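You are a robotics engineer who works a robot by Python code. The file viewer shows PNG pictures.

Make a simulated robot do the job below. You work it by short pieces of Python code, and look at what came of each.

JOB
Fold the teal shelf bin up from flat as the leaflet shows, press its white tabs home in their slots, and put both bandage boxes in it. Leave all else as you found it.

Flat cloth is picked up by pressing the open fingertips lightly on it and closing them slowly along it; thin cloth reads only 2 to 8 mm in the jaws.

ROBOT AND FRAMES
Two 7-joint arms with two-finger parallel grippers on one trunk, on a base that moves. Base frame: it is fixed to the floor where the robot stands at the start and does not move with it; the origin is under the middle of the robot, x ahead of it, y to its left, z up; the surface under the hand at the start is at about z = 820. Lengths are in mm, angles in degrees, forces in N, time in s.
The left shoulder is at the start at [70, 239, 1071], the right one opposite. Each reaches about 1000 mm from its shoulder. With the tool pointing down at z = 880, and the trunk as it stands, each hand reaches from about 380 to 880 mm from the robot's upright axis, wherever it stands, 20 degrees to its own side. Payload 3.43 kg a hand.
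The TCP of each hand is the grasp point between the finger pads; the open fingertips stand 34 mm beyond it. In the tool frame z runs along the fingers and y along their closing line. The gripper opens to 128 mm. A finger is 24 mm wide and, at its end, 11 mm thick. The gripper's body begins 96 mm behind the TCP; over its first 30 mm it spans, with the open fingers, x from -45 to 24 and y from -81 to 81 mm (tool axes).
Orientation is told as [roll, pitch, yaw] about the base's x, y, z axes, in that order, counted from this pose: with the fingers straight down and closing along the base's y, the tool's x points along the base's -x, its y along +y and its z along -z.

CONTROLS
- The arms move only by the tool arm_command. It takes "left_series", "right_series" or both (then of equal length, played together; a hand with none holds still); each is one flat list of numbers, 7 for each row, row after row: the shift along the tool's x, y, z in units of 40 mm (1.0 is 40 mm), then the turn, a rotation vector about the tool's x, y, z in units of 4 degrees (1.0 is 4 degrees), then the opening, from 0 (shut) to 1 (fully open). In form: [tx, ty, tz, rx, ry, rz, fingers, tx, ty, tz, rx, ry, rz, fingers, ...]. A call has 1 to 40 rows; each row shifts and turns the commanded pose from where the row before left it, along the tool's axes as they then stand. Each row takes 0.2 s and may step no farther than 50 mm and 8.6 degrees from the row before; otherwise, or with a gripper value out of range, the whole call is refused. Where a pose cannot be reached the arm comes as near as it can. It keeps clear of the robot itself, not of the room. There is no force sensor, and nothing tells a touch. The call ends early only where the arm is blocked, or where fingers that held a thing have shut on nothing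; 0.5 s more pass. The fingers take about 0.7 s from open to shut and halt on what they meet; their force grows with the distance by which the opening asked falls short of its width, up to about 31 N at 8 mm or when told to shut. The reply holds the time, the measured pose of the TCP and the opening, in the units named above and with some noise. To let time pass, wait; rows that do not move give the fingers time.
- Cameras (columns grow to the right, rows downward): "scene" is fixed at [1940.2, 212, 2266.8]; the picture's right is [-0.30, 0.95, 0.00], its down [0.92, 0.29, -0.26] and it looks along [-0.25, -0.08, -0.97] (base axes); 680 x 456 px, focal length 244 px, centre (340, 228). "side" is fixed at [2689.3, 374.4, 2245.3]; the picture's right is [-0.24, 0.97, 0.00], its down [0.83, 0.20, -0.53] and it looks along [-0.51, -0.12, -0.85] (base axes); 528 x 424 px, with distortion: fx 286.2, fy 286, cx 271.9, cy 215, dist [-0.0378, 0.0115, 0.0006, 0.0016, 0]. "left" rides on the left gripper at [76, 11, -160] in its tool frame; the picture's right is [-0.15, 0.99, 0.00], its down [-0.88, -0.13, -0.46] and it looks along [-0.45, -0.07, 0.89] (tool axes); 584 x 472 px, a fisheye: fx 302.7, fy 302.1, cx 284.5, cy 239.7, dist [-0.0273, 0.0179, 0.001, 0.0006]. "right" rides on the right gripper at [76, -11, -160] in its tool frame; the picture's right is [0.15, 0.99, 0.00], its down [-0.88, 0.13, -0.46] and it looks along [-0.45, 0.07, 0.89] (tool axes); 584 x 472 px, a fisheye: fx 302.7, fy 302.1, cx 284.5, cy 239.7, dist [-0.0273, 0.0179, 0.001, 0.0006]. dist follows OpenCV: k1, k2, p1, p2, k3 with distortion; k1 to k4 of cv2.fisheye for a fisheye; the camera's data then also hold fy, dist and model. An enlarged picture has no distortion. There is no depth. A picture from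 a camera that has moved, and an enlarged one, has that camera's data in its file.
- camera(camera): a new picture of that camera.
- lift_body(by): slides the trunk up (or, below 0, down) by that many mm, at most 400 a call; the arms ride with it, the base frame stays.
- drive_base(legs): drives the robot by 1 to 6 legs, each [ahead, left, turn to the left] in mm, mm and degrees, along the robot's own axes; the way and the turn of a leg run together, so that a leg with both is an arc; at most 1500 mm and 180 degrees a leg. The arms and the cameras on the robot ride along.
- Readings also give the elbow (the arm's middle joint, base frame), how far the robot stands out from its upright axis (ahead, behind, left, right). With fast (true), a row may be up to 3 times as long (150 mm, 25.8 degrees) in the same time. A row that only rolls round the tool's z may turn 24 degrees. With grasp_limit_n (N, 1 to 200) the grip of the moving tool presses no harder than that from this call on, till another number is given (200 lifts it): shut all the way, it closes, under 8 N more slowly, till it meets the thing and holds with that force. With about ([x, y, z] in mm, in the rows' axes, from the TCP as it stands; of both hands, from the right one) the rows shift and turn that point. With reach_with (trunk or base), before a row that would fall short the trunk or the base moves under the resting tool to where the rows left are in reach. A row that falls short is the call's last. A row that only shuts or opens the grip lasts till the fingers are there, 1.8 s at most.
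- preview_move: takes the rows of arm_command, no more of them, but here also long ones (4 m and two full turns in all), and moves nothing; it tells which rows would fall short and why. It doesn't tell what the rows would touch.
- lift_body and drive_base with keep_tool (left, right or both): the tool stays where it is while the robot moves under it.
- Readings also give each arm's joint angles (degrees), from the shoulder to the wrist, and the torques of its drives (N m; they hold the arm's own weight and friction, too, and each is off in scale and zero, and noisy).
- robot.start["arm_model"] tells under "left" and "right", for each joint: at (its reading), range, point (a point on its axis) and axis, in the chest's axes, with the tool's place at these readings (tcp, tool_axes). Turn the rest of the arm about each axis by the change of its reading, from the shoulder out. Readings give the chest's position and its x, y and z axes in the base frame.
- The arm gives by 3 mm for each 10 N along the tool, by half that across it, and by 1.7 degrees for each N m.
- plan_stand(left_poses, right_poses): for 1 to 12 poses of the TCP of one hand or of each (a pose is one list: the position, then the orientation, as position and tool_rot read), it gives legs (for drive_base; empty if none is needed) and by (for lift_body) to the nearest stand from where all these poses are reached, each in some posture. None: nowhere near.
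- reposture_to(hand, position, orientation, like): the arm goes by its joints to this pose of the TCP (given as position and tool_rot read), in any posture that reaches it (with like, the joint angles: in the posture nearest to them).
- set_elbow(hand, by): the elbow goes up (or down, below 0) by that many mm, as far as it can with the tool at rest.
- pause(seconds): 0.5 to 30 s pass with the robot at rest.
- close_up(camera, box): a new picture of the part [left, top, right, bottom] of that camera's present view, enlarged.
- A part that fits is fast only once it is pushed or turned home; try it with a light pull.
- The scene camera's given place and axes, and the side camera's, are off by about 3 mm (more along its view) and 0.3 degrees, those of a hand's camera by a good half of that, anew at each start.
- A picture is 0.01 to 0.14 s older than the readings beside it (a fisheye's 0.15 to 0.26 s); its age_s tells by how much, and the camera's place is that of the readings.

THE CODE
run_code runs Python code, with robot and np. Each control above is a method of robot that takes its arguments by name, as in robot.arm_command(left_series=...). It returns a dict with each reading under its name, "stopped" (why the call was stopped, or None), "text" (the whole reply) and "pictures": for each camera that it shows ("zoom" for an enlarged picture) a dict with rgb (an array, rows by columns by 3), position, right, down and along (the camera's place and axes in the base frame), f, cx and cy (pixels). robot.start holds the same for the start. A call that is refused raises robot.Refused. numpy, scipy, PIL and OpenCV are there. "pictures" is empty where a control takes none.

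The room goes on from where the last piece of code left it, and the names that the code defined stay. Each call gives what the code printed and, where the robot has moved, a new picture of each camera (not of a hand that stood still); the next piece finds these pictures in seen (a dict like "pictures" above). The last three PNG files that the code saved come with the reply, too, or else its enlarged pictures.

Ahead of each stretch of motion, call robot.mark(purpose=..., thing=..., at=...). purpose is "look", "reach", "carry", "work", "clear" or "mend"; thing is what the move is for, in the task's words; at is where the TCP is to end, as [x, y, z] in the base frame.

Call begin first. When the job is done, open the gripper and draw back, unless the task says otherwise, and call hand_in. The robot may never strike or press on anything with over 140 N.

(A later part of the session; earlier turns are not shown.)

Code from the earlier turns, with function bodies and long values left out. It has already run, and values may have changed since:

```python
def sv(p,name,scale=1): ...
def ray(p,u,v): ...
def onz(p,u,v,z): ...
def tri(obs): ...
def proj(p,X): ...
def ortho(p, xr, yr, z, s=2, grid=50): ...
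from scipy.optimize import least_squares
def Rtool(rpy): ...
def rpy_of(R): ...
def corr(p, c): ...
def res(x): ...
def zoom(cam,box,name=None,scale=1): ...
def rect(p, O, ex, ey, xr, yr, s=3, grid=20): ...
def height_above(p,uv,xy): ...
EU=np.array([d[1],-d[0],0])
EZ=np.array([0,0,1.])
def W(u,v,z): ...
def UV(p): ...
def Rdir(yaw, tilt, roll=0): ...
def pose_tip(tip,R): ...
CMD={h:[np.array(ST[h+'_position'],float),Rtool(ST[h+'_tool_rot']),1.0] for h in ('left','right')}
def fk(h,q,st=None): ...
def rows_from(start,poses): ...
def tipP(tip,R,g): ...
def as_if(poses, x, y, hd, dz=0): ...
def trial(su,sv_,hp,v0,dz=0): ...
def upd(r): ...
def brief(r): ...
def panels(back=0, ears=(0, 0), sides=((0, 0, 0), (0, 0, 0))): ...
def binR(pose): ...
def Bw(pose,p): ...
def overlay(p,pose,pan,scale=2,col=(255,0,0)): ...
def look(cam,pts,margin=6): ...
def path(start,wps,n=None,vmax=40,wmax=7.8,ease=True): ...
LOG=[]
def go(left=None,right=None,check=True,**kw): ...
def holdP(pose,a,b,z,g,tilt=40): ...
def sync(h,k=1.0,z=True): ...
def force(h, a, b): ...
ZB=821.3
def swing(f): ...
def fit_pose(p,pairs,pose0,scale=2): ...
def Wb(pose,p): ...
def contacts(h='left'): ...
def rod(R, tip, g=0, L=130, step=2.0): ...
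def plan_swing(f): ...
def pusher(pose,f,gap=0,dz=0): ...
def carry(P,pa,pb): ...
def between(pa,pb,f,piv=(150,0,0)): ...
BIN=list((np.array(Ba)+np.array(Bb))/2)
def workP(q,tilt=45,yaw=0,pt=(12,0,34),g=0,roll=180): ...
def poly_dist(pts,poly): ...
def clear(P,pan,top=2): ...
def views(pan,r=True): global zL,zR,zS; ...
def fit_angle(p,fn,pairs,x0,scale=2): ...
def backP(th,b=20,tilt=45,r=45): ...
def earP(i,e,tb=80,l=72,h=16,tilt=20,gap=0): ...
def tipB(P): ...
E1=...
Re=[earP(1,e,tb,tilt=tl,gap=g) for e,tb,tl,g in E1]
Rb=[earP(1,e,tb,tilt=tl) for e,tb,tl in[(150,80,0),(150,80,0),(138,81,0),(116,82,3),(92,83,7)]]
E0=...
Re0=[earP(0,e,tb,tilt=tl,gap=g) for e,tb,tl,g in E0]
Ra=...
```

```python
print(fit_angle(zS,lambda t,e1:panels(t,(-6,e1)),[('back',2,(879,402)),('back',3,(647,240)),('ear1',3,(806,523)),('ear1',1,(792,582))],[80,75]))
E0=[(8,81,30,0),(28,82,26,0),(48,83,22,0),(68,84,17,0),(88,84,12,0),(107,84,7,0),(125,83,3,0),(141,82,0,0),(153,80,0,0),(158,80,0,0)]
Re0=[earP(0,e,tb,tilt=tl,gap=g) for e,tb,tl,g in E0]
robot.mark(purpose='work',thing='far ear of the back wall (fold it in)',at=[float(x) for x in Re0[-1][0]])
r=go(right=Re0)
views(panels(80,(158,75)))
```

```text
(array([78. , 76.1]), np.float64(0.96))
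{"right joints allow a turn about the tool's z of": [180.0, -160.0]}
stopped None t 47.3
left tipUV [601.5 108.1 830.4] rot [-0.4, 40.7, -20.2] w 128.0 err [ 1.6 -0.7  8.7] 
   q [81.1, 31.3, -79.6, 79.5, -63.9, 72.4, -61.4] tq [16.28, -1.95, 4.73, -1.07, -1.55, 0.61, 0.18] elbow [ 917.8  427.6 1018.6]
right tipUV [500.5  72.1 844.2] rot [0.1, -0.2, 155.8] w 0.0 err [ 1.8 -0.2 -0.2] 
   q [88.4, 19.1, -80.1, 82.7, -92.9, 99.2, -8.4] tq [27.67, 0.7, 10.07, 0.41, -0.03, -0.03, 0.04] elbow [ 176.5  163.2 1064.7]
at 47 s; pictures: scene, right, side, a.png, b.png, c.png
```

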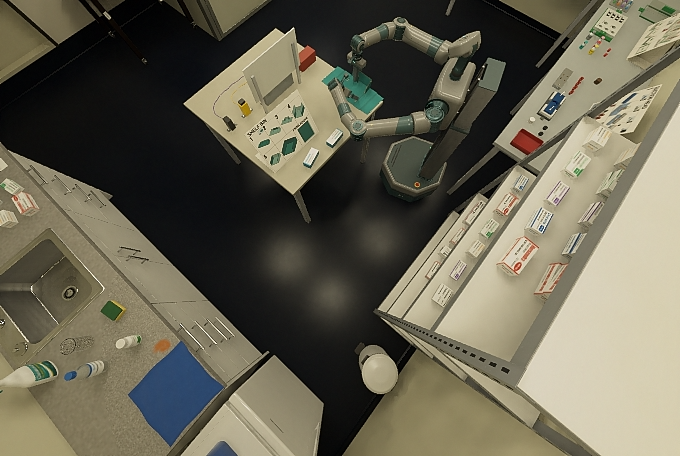

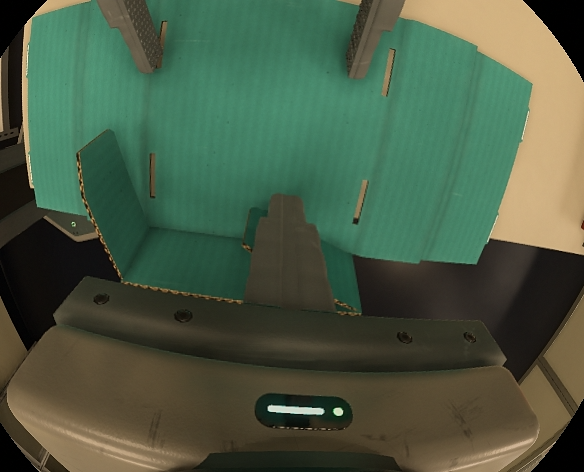

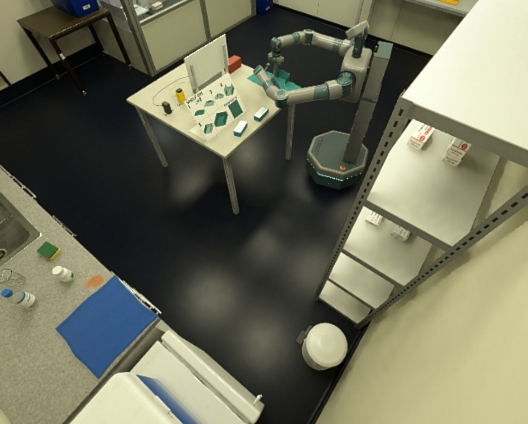

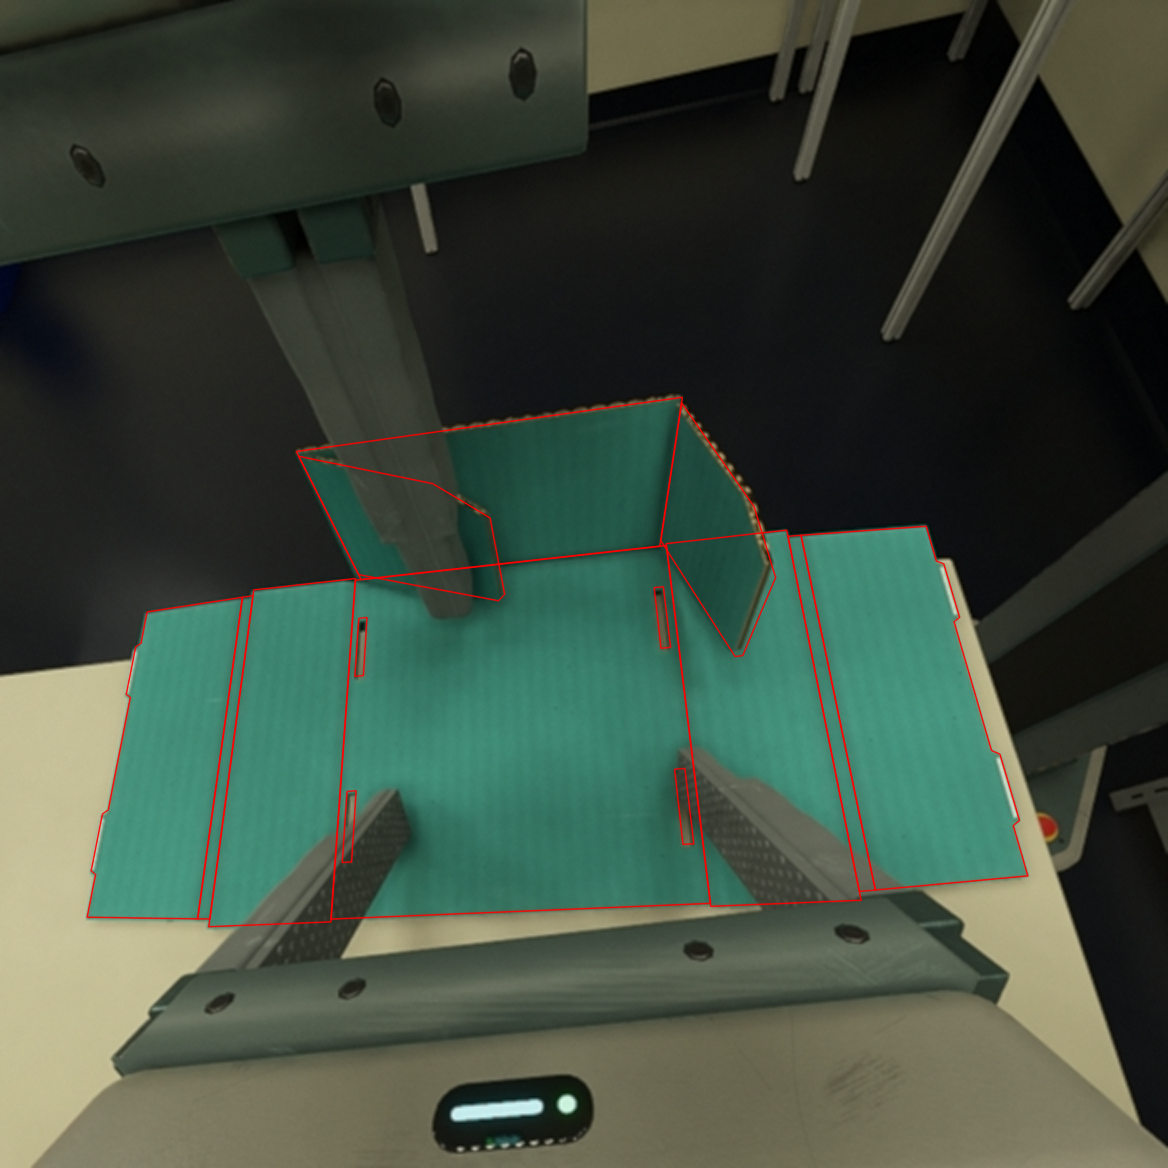

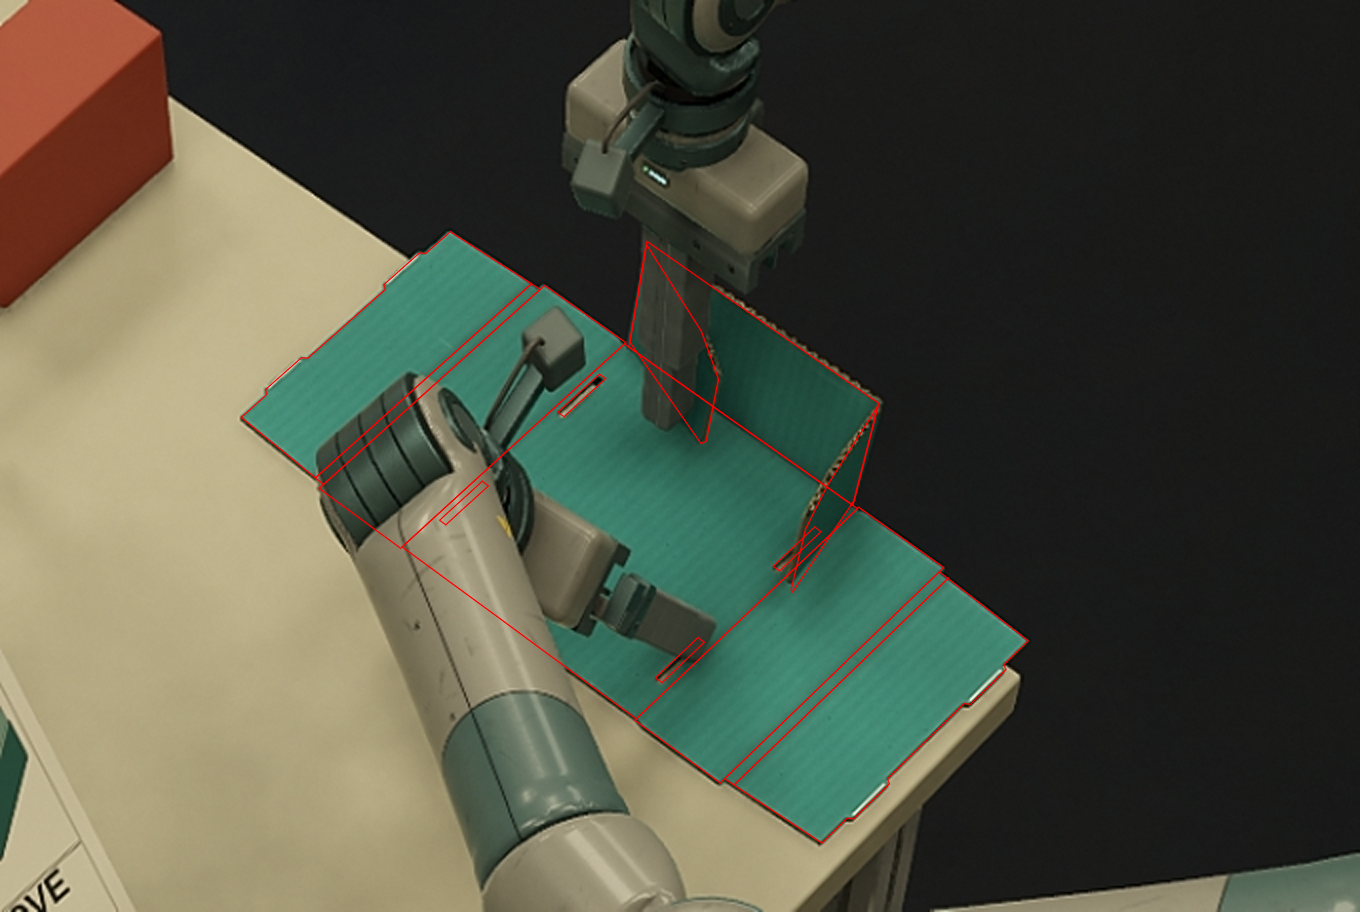

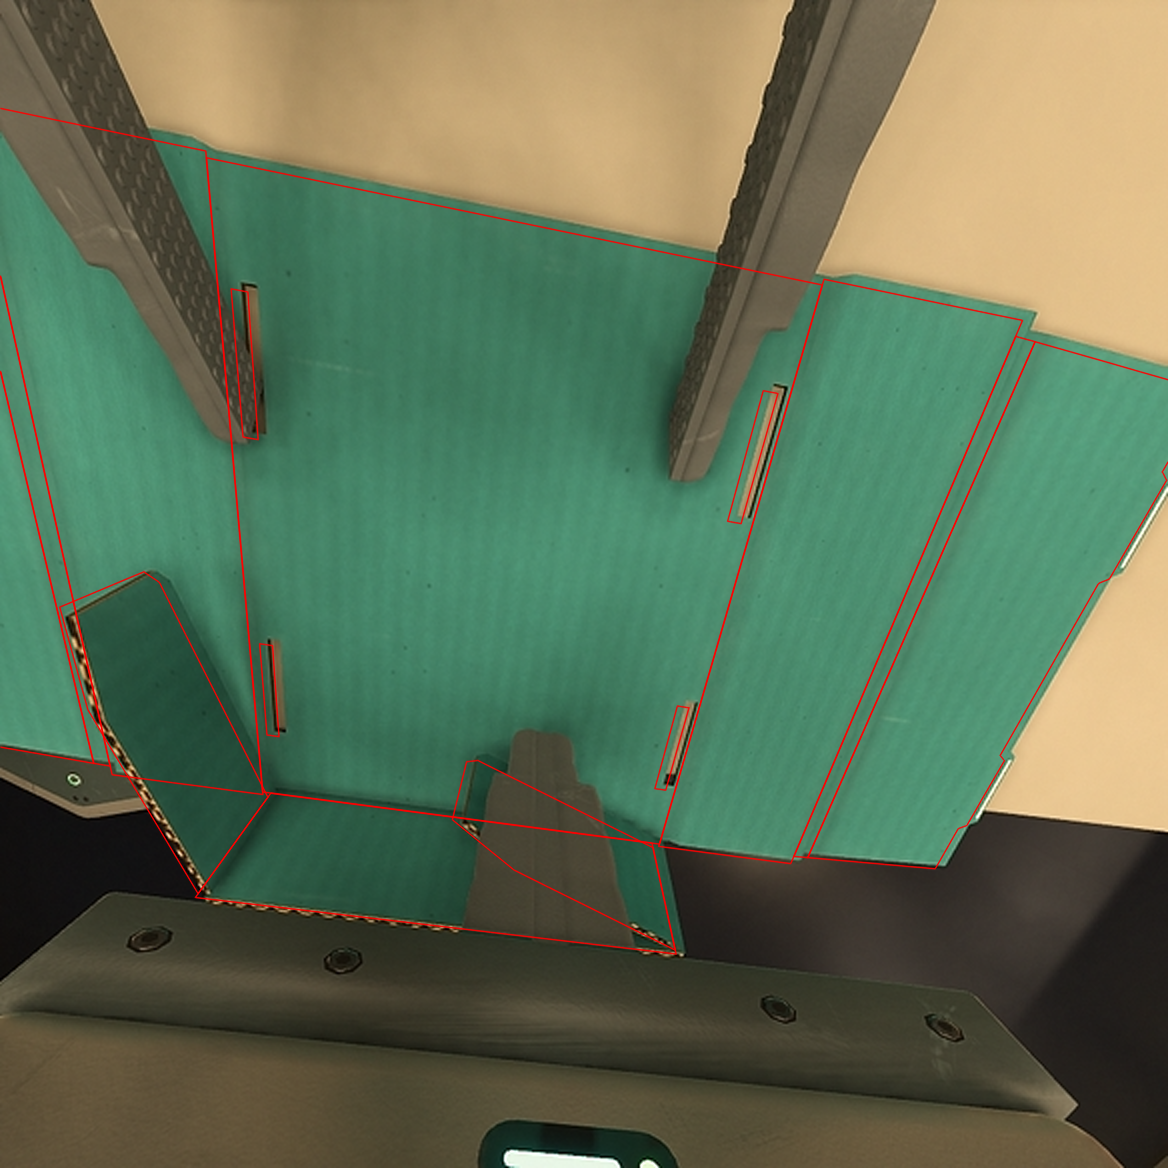

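```python
def wallP(i,gam,r=108,a=12,tilt=45,gap=0):
    s=(-1,1)[i];g=np.radians(gam);d=np.array([0,s*np.cos(g),np.sin(g)]);n=np.array([0,s*np.sin(g),-np.cos(g)])
    c=np.array([a,88.5*s,0])+r*d;pan=panels(79,(80,80),((gam,0,0),(gam,0,0)))
    k=60.
    for _ in range(40):
        P=workP(c+k*n,tilt,pt=(0,0,34));q=Wb(BIN,rod(P[1],P[0]+34*P[1][:,2],step=1.));dd=min(poly_dist(q,pan[x+str(i)]) for x in('outer','strip','inner'))-gap
        k-=dd
        if abs(dd)<0.05:break
    return P
def table_gap(P):
    q=rod(P[1],P[0]+34*P[1][:,2],P[2]);return round(float(np.hypot(np.maximum(0,489.4-q@EU),np.maximum(0,q[:,2]-820)).min()),1)
U0=wallP(0,0,a=15,gap=6)
Rb=[earP(0,e,tb,tilt=tl) for e,tb,tl in[(150,81,0),(130,82,2),(108,83,6),(86,83,11)]]
Ra=path(Rb[-1],[workP([50,-135,22],18,pt=(0,0,34)),workP([-12,-186,10],34,pt=(0,0,34)),workP([-12,-196,-14],43,pt=(0,0,34)),U0],ease=False)
for P in Ra: print(tipB(P),clear(P,panels(78,(79,75))),table_gap(P))
Rf=[wallP(0,g,a=a) for g,a in[(3,15),(12,16),(24,18),(37,21),(50,24),(63,26),(75,28),(84,28),(88,28)]]
for P in Rf: print(tipB(P),table_gap(P))
print(robot.preview_move(right_series=rows_from(CMD['right'],Rb+Ra+Rf))['text'])
```

```text
[  52.9 -131.8   22.4] [(16.7, 'ear0'), (17.5, 'outer0')] 20.2
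[  25.8 -155.3   19.2] [(13.1, 'inner0'), (13.1, 'outer0')] 22.0
[  -3.2 -176.7   14.5] [(15.1, 'inner0'), (16.6, 'strip0')] 34.7
[ -12.7 -188.9    6.1] [(14.2, 'inner0'), (23.5, 'strip0')] 40.4
[ -12.  -196.1  -14.2] [(9.2, 'inner0'), (27.2, 'strip0')] 38.0
[  15.  -196.5  -36.8] [(6.1, 'inner0'), (24.1, 'strip0')] 11.3
[  15.  -197.9  -23. ] 11.4
[  16.  -200.5   -7.5] 10.7
[  18.  -200.4   14.1] 22.9
[  21.  -194.8   38.4] 38.3
[  24.  -182.3   62.3] 58.2
[  26.  -160.3   84.6] 79.2
[  28.  -134.8   99.4] 93.2
[  28.  -114.6  105.9] 99.5
[  28.  -105.5  107.5] 101.1
every row is in reach
at 47 s; pictures: scene, side
```

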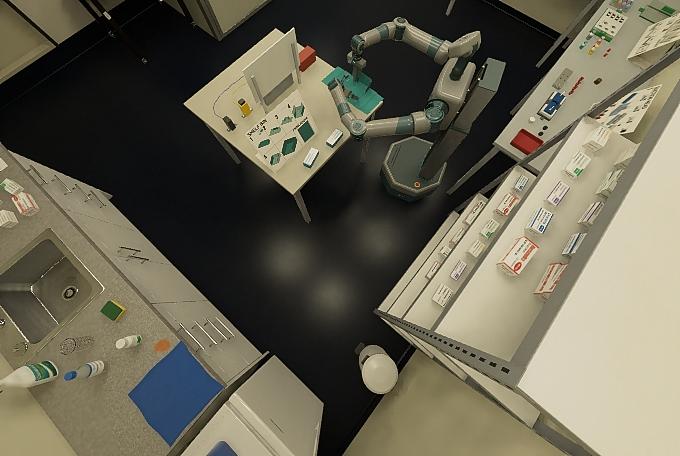

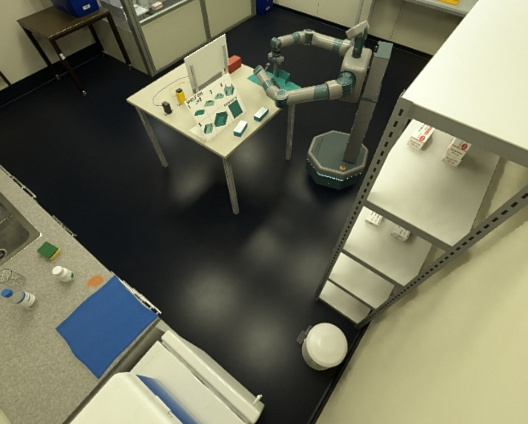

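```python
robot.mark(purpose='reach',thing='far side wall of the teal shelf bin',at=[float(x) for x in U0[0]])
r=go(right=Rb+Ra)
sync('right',0.4)
robot.mark(purpose='work',thing='far side wall of the teal shelf bin (fold it up)',at=[float(x) for x in Rf[-1][0]])
r=go(right=Rf[:7])
print(force('right',LOG[-2],LOG[-1]))
views(panels(78,(85,75),((72,4,3),(0,0,0))))
```

```text
{"right joints allow a turn about the tool's z of": [230.0, -110.0]}
stopped None t 49.9
left tipUV [601.5 108.1 830.3] rot [-0.4, 40.5, -20.2] w 128.0 err [ 1.6 -0.7  8.6] 
   q [81.2, 31.4, -79.6, 79.5, -64.0, 72.4, -61.3] tq [17.38, -2.73, 5.53, -0.77, -1.3, 0.52, 0.21] elbow [ 917.8  427.6 1018.6]
right tipUV [ 467.5 -102.   784.3] rot [-0.1, 44.8, 155.8] w 0.0 err [-1.8 -2.9 -0.2] 
   q [69.9, 29.7, -60.0, 57.8, -79.9, 68.0, -54.8] tq [28.39, 2.55, 8.7, 2.69, 0.41, -0.86, 0.11] elbow [ 90.3 185.1 956.3]
{"right joints allow a turn about the tool's z of": [210.0, -130.0]}
stopped None t 52.5
left tipUV [601.  105.8 830.3] rot [-0.4, 40.7, -19.5] w 128.0 err [ 1.1 -2.9  8.6] 
   q [81.2, 31.5, -79.7, 79.7, -64.1, 72.0, -60.8] tq [16.55, -3.6, 5.21, 0.32, -1.02, 0.95, -0.01] elbow [ 917.3  427.2 1019.8]
right tipUV [483.5 -38.5 920.8] rot [0.1, 44.8, 155.6] w 0.0 err [-0.3 -0.8  0.1] 
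   q [77.8, 35.3, -60.0, 78.1, -80.8, 72.0, -33.8] tq [27.84, -0.15, 9.97, 1.78, 0.53, -1.01, 0.11] elbow [  49.3  183.7 1009.3]
[-1.2  0.2 -0.3]
at 53 s; pictures: scene, right, side, a.png, b.png, c.png
```

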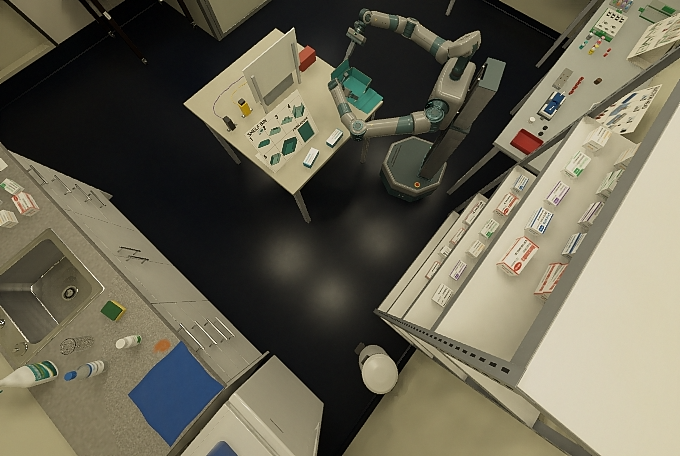

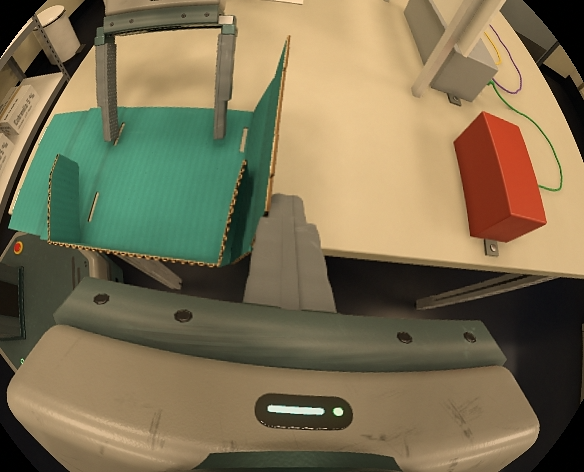

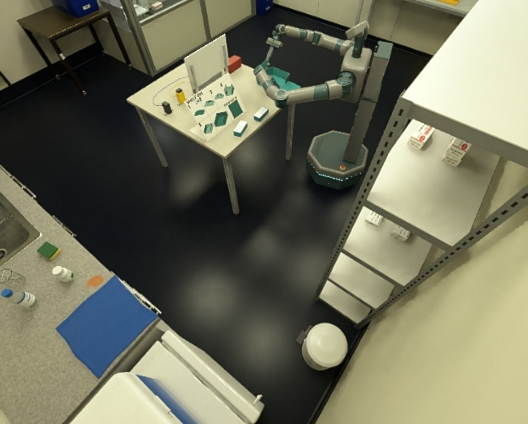

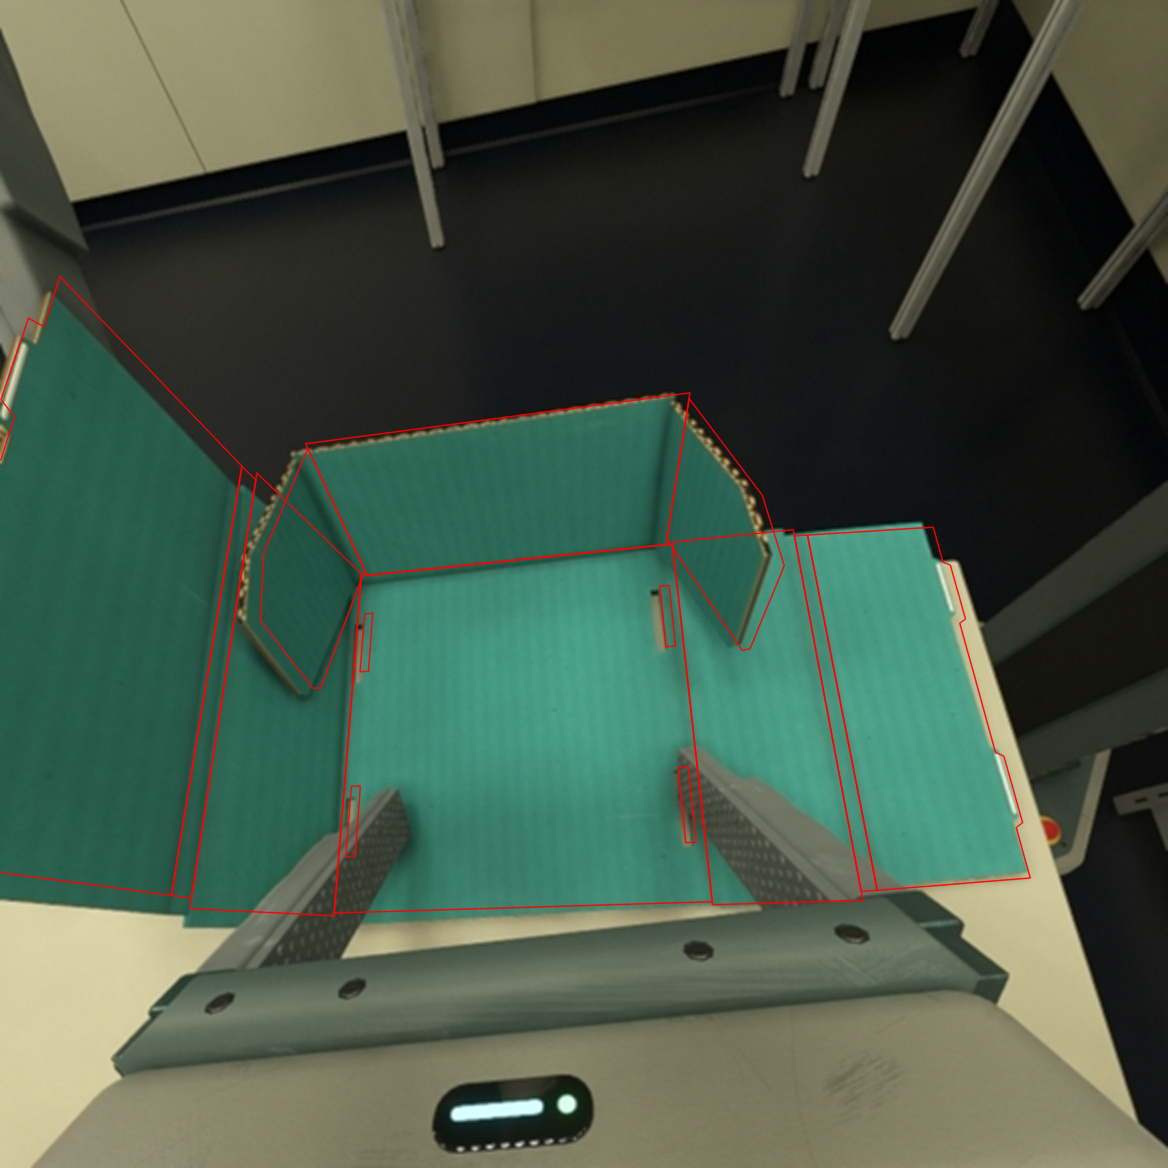

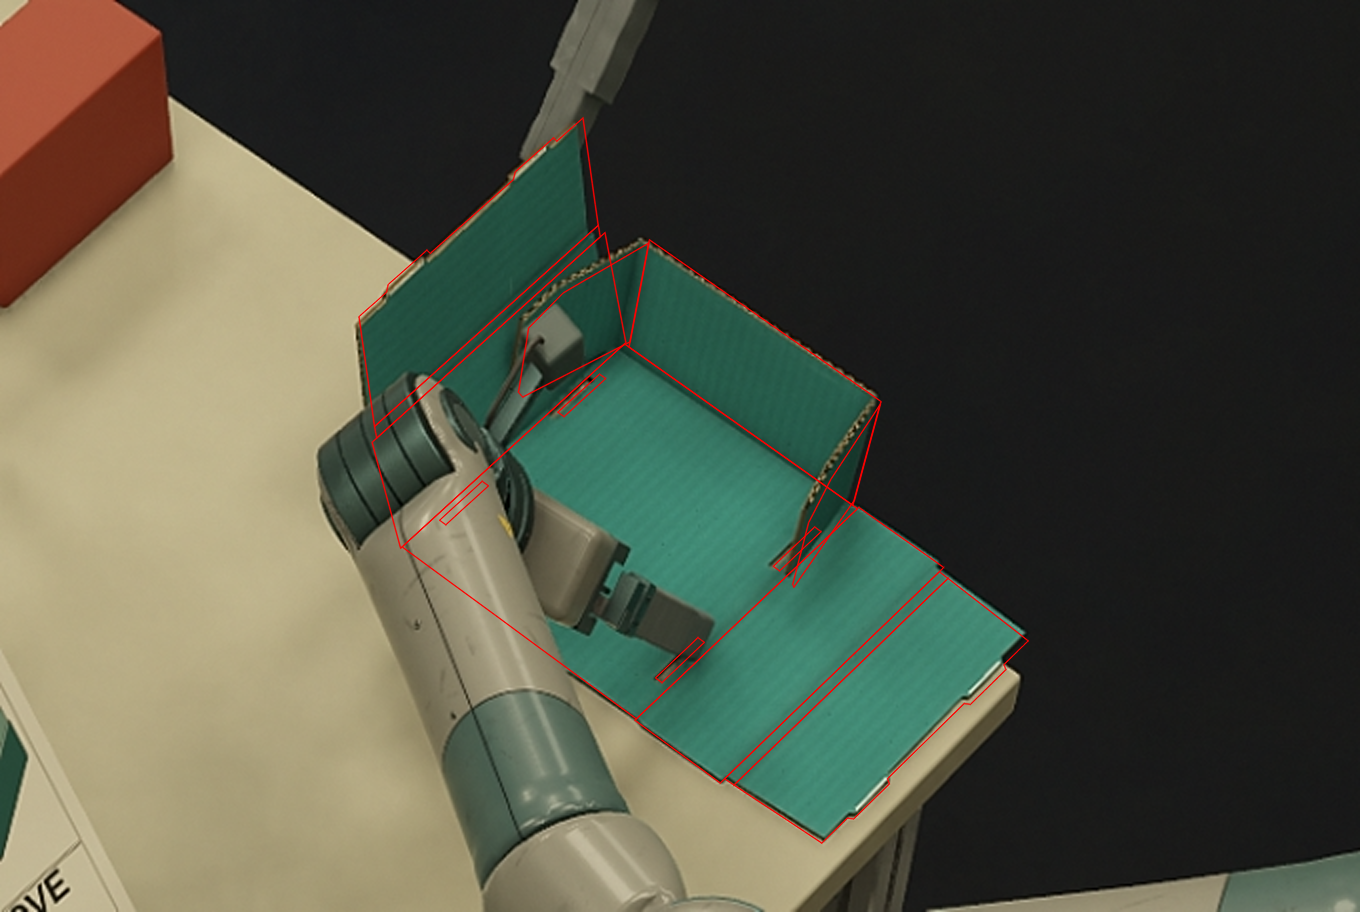

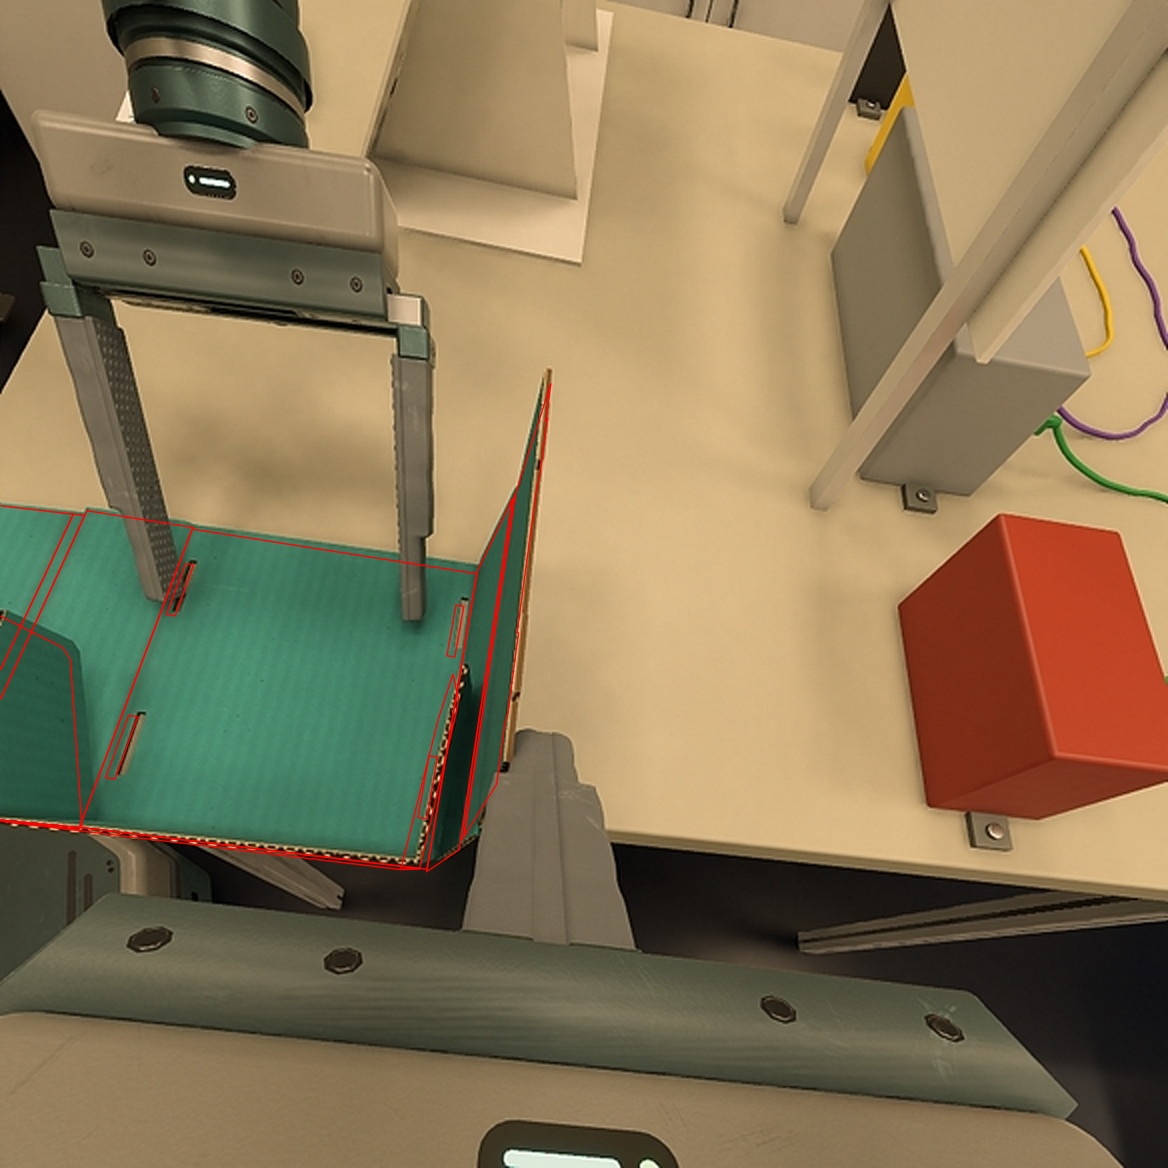

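```python
ANG=dict(back=78,e0=85,e1=75,w0=70,p0=4,q0=4,w1=0,p1=0,q1=0)
def pan_of(A): return panels(A['back'],(A['e0'],A['e1']),((A['w0'],A['p0'],A['q0']),(A['w1'],A['p1'],A['q1'])))
def fit_all(obs,free,pose=True):
    global BIN
    def unpack(x):
        A=dict(ANG);A.update(zip(free,x[3:3+len(free)]));return [x[0],x[1],ZB,x[2]],A,x[3+len(free):].reshape(-1,3)
    def f(x,split=False):
        ps,A,offs=unpack(x);pan=pan_of(A);out=[]
        for (p,pairs),o in zip(obs,offs):
            for k,i,uv in pairs:
                X=Bw(ps,pan[k][i]);out+=list((proj(p,X+o)[0]-np.array(uv)/2)*((X-p['position'])@p['along'])/p['f'])
        if split: return np.array(out).reshape(-1,2)
        out+=list(offs.ravel()/1.5)+[(A[k]-ANG[k])/60 for k in free]
        for i in '01':
            if 'p'+i in free and 'q'+i in free: out.append((A['p'+i]-A['q'+i])/20)
        out+=list((np.array(x[:3])-[BIN[0],BIN[1],BIN[3]])/(30 if pose else 0.1))
        return np.array(out)
    s=least_squares(f,np.r_[BIN[0],BIN[1],BIN[3],[ANG[k] for k in free],np.zeros(3*len(obs))])
    ps,A,offs=unpack(s.x);print('res mm',np.linalg.norm(f(s.x,True),axis=1));BIN=ps;ANG.update(A)
    print('bin',UV(BIN[:3]),round(BIN[3],2),{k:round(float(v),1) for k,v in ANG.items()},'offsets',[UV(o) for o in offs])
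fit_all([(zL,[('inner1',11,(922,522)),('inner1',2,(1028,875)),('back',2,(675,396)),('back',3,(294,453)),('ear1',3,(769,553)),('ear0',3,(241,616)),('inner0',11,(50,293)),('outer0',2,(184,927)),('slot10',0,(650,591)),('slot00',1,(361,682))]),
 (zS,[('inner1',11,(1024,632)),('inner1',2,(823,836)),('back',2,(876,397)),('back',3,(643,240)),('ear1',3,(804,512)),('inner0',11,(575,122)),('inner0',2,(356,324))]),
 (zR,[('back',3,(419,861)),('ear0',3,(465,665)),('inner0',2,(548,369)),('inner0',11,(506,765)),('slot10',1,(146,713))])],['back','e0','e1','w0','p0','q0'])
print([Wb(BIN,c) for c in contacts()])
```

```text
res mm [1.9 0.8 0.7 0.6 1.  1.8 0.8 0.4 0.9 0.8 0.9 2.2 1.  1.8 1.7 0.4 0.8 1.5 0.2 0.1 0.6 0.5]
bin [462.6  92.2 821.3] -22.9 {'back': 75.3, 'e0': 84.1, 'e1': 76.5, 'w0': 70.8, 'p0': 5.4, 'q0': 7.1, 'w1': 0.0, 'p1': 0.0, 'q1': 0.0} offsets [array([ 0.1,  0. , -0.1]), array([-1. ,  0.4, -0.5]), array([ 1. , -0.4,  0.5])]
[array([151.9, -54.9,   1.6]), array([143. ,  83.8,   0.8])]
at 53 s; pictures: none, as the robot has not moved
```

```python
Rf=[wallP(0,g,a=23) for g in(83,90,93)]
r=go(right=Rf)
views(panels(74,(90,76),((87,6,7),(0,0,0))))
```

```text
{"right joints allow a turn about the tool's z of": [200.0, -140.0]}
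stopped None t 53.7
left tipUV [600.7 106.2 830.2] rot [-0.4, 40.5, -20.0] w 128.0 err [ 0.7 -2.6  8.5] 
   q [81.2, 31.4, -79.6, 79.5, -64.0, 72.3, -61.2] tq [16.16, -2.29, 5.35, -0.19, -1.24, 0.74, 0.19] elbow [ 912.2  430.3 1018.5]
right tipUV [484.9  -3.7 929. ] rot [0.1, 44.8, 156.8] w 0.0 err [-0.6 -0.2 -0.8] 
   q [77.4, 37.5, -60.0, 85.9, -81.3, 71.4, -28.7] tq [26.29, 0.65, 10.69, 1.82, 0.67, -1.06, 0.08] elbow [  35.7  189.  1009.4]
at 54 s; pictures: scene, right, side, a.png, b.png, c.png
```

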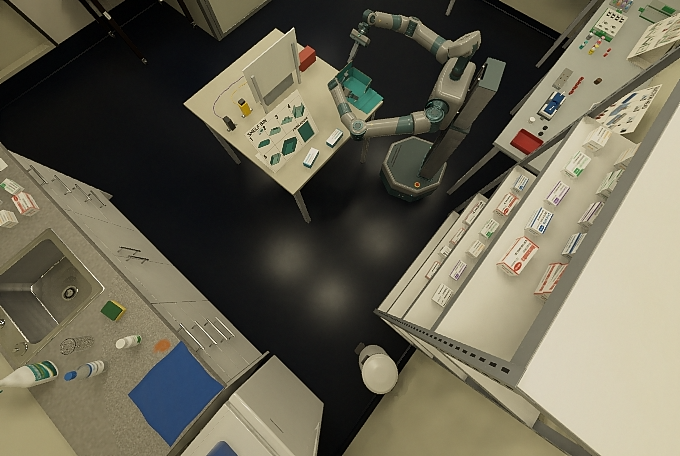

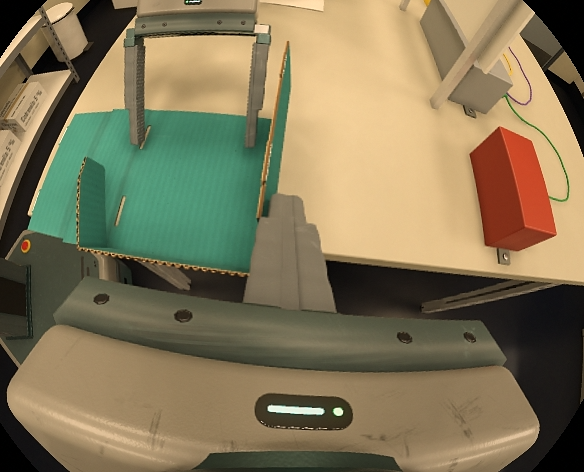

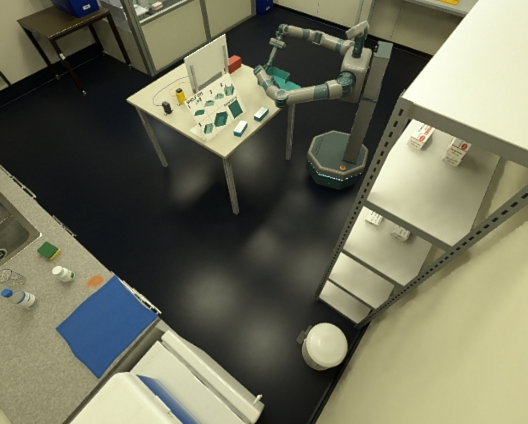

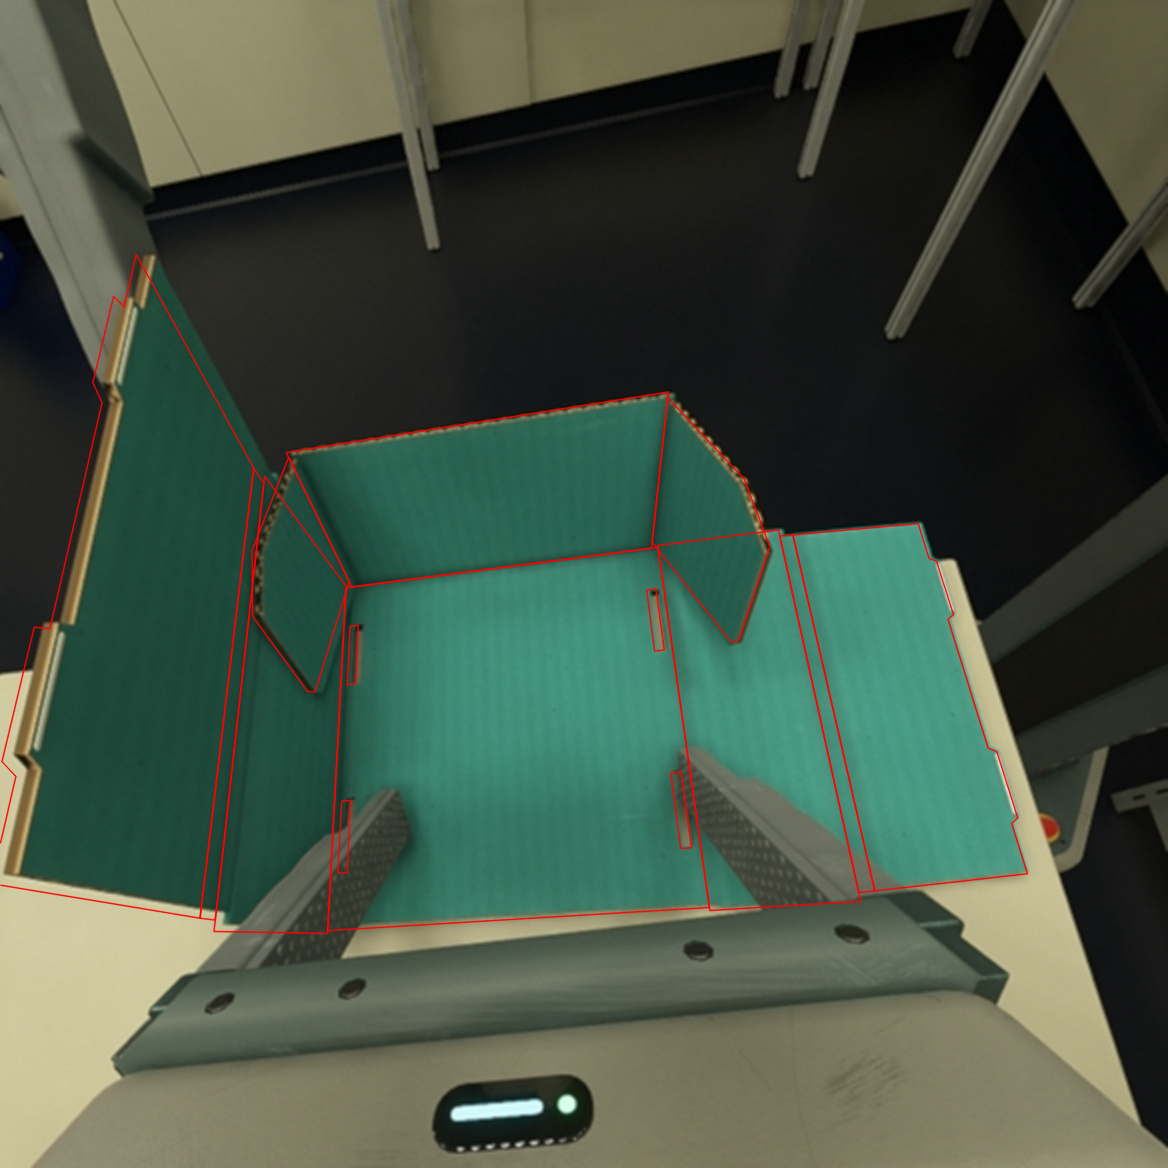

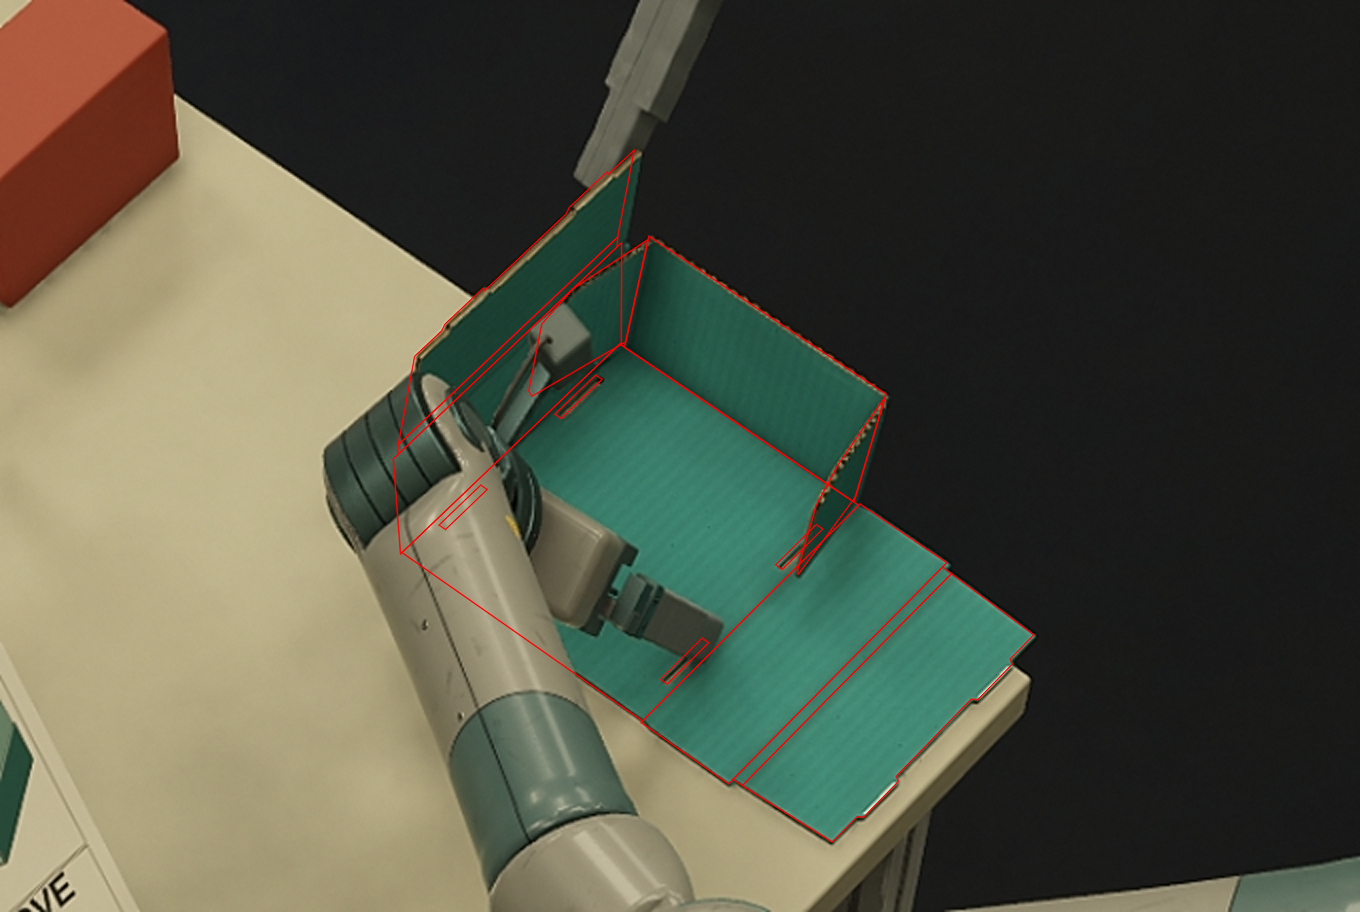

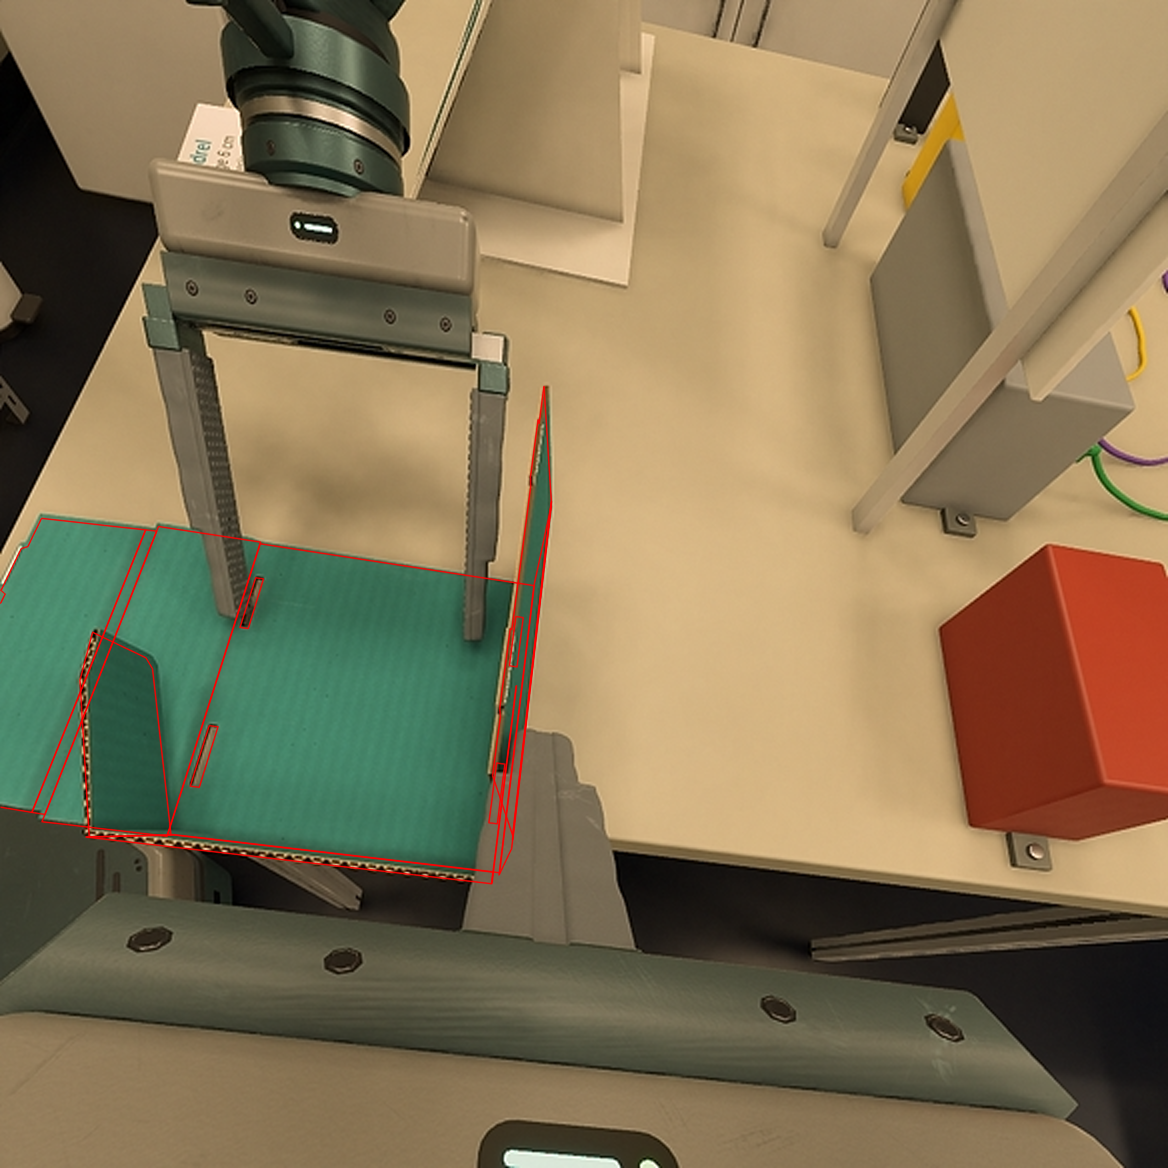

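```python
Rb=[wallP(0,g,a=a) for g,a in((86,23),(72,23),(57,22),(46,18))]
robot.mark(purpose='clear',thing='far side wall of the teal shelf bin',at=[float(x) for x in Rb[-1][0]])
Ra=path(Rb[-1],[workP([-22,-186,50],45,pt=(0,0,34)),workP([-42,-130,42],45,pt=(0,0,34)),workP([-40,-10,36],45,pt=(0,0,34))],ease=False)
for P in Ra: print(tipB(P),clear(P,panels(74,(82,76),((46,3,3),(0,0,0)))))
# holder: let go of the base only once the wall is released
up=[CMD['left'][0]+13*EZ,CMD['left'][1],1]
H3=holdP(BIN,153,6,828,1,55)
Lp=[CMD['left']]*5+[up]+path(up,[H3],ease=False)
print(len(Lp),len(Rb+Ra))
r=go(left=Lp,right=Rb+Ra)
ANG.update(back=76,e0=81,e1=76,w0=46,p0=3,q0=3)
views(pan_of(ANG))
```

```text
[ -20.8 -187.6   50.6] [(30.4, 'inner0'), (42.8, 'strip0')]
[ -32.4 -158.3   45. ] [(28.0, 'inner0'), (28.0, 'outer0')]
[ -44.5 -121.    41.3] [(32.0, 'back'), (32.0, 'ear0')]
[-49.1 -85.5  38.7] [(25.8, 'back'), (25.8, 'ear0')]
[-47.1 -48.2  36.7] [(24.4, 'back'), (35.1, 'ear0')]
[-40. -10.  36.] [(17.8, 'back'), (53.2, 'base')]
8 10
{"left joints allow a turn about the tool's z of": [100.0, -290.0], "right joints allow a turn about the tool's z of": [200.0, -140.0]}
stopped None t 56.3
left tipUV [611.9  97.  837.8] rot [-0.6, 55.2, -23.5] w 128.0 err [ 3.2 -0.9 -0. ] 
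   q [74.8, 30.4, -72.3, 68.7, -53.1, 77.1, -76.2] tq [25.96, -0.7, 11.9, 1.07, 0.85, -0.44, 0.34] elbow [912.3 430.3 982.5]
right tipUV [423.1  80.3 855.7] rot [-0.2, 45.1, 156.7] w 0.0 err [ 0.5 -2.  -1.6] 
   q [66.4, 50.9, -59.9, 107.0, -84.0, 63.0, -24.0] tq [21.48, 3.62, 10.96, 1.04, 0.25, -1.06, 0.06] elbow [-60.  238.4 969.9]
at 56 s; pictures: scene, right, left, side, a.png, b.png, c.png
```

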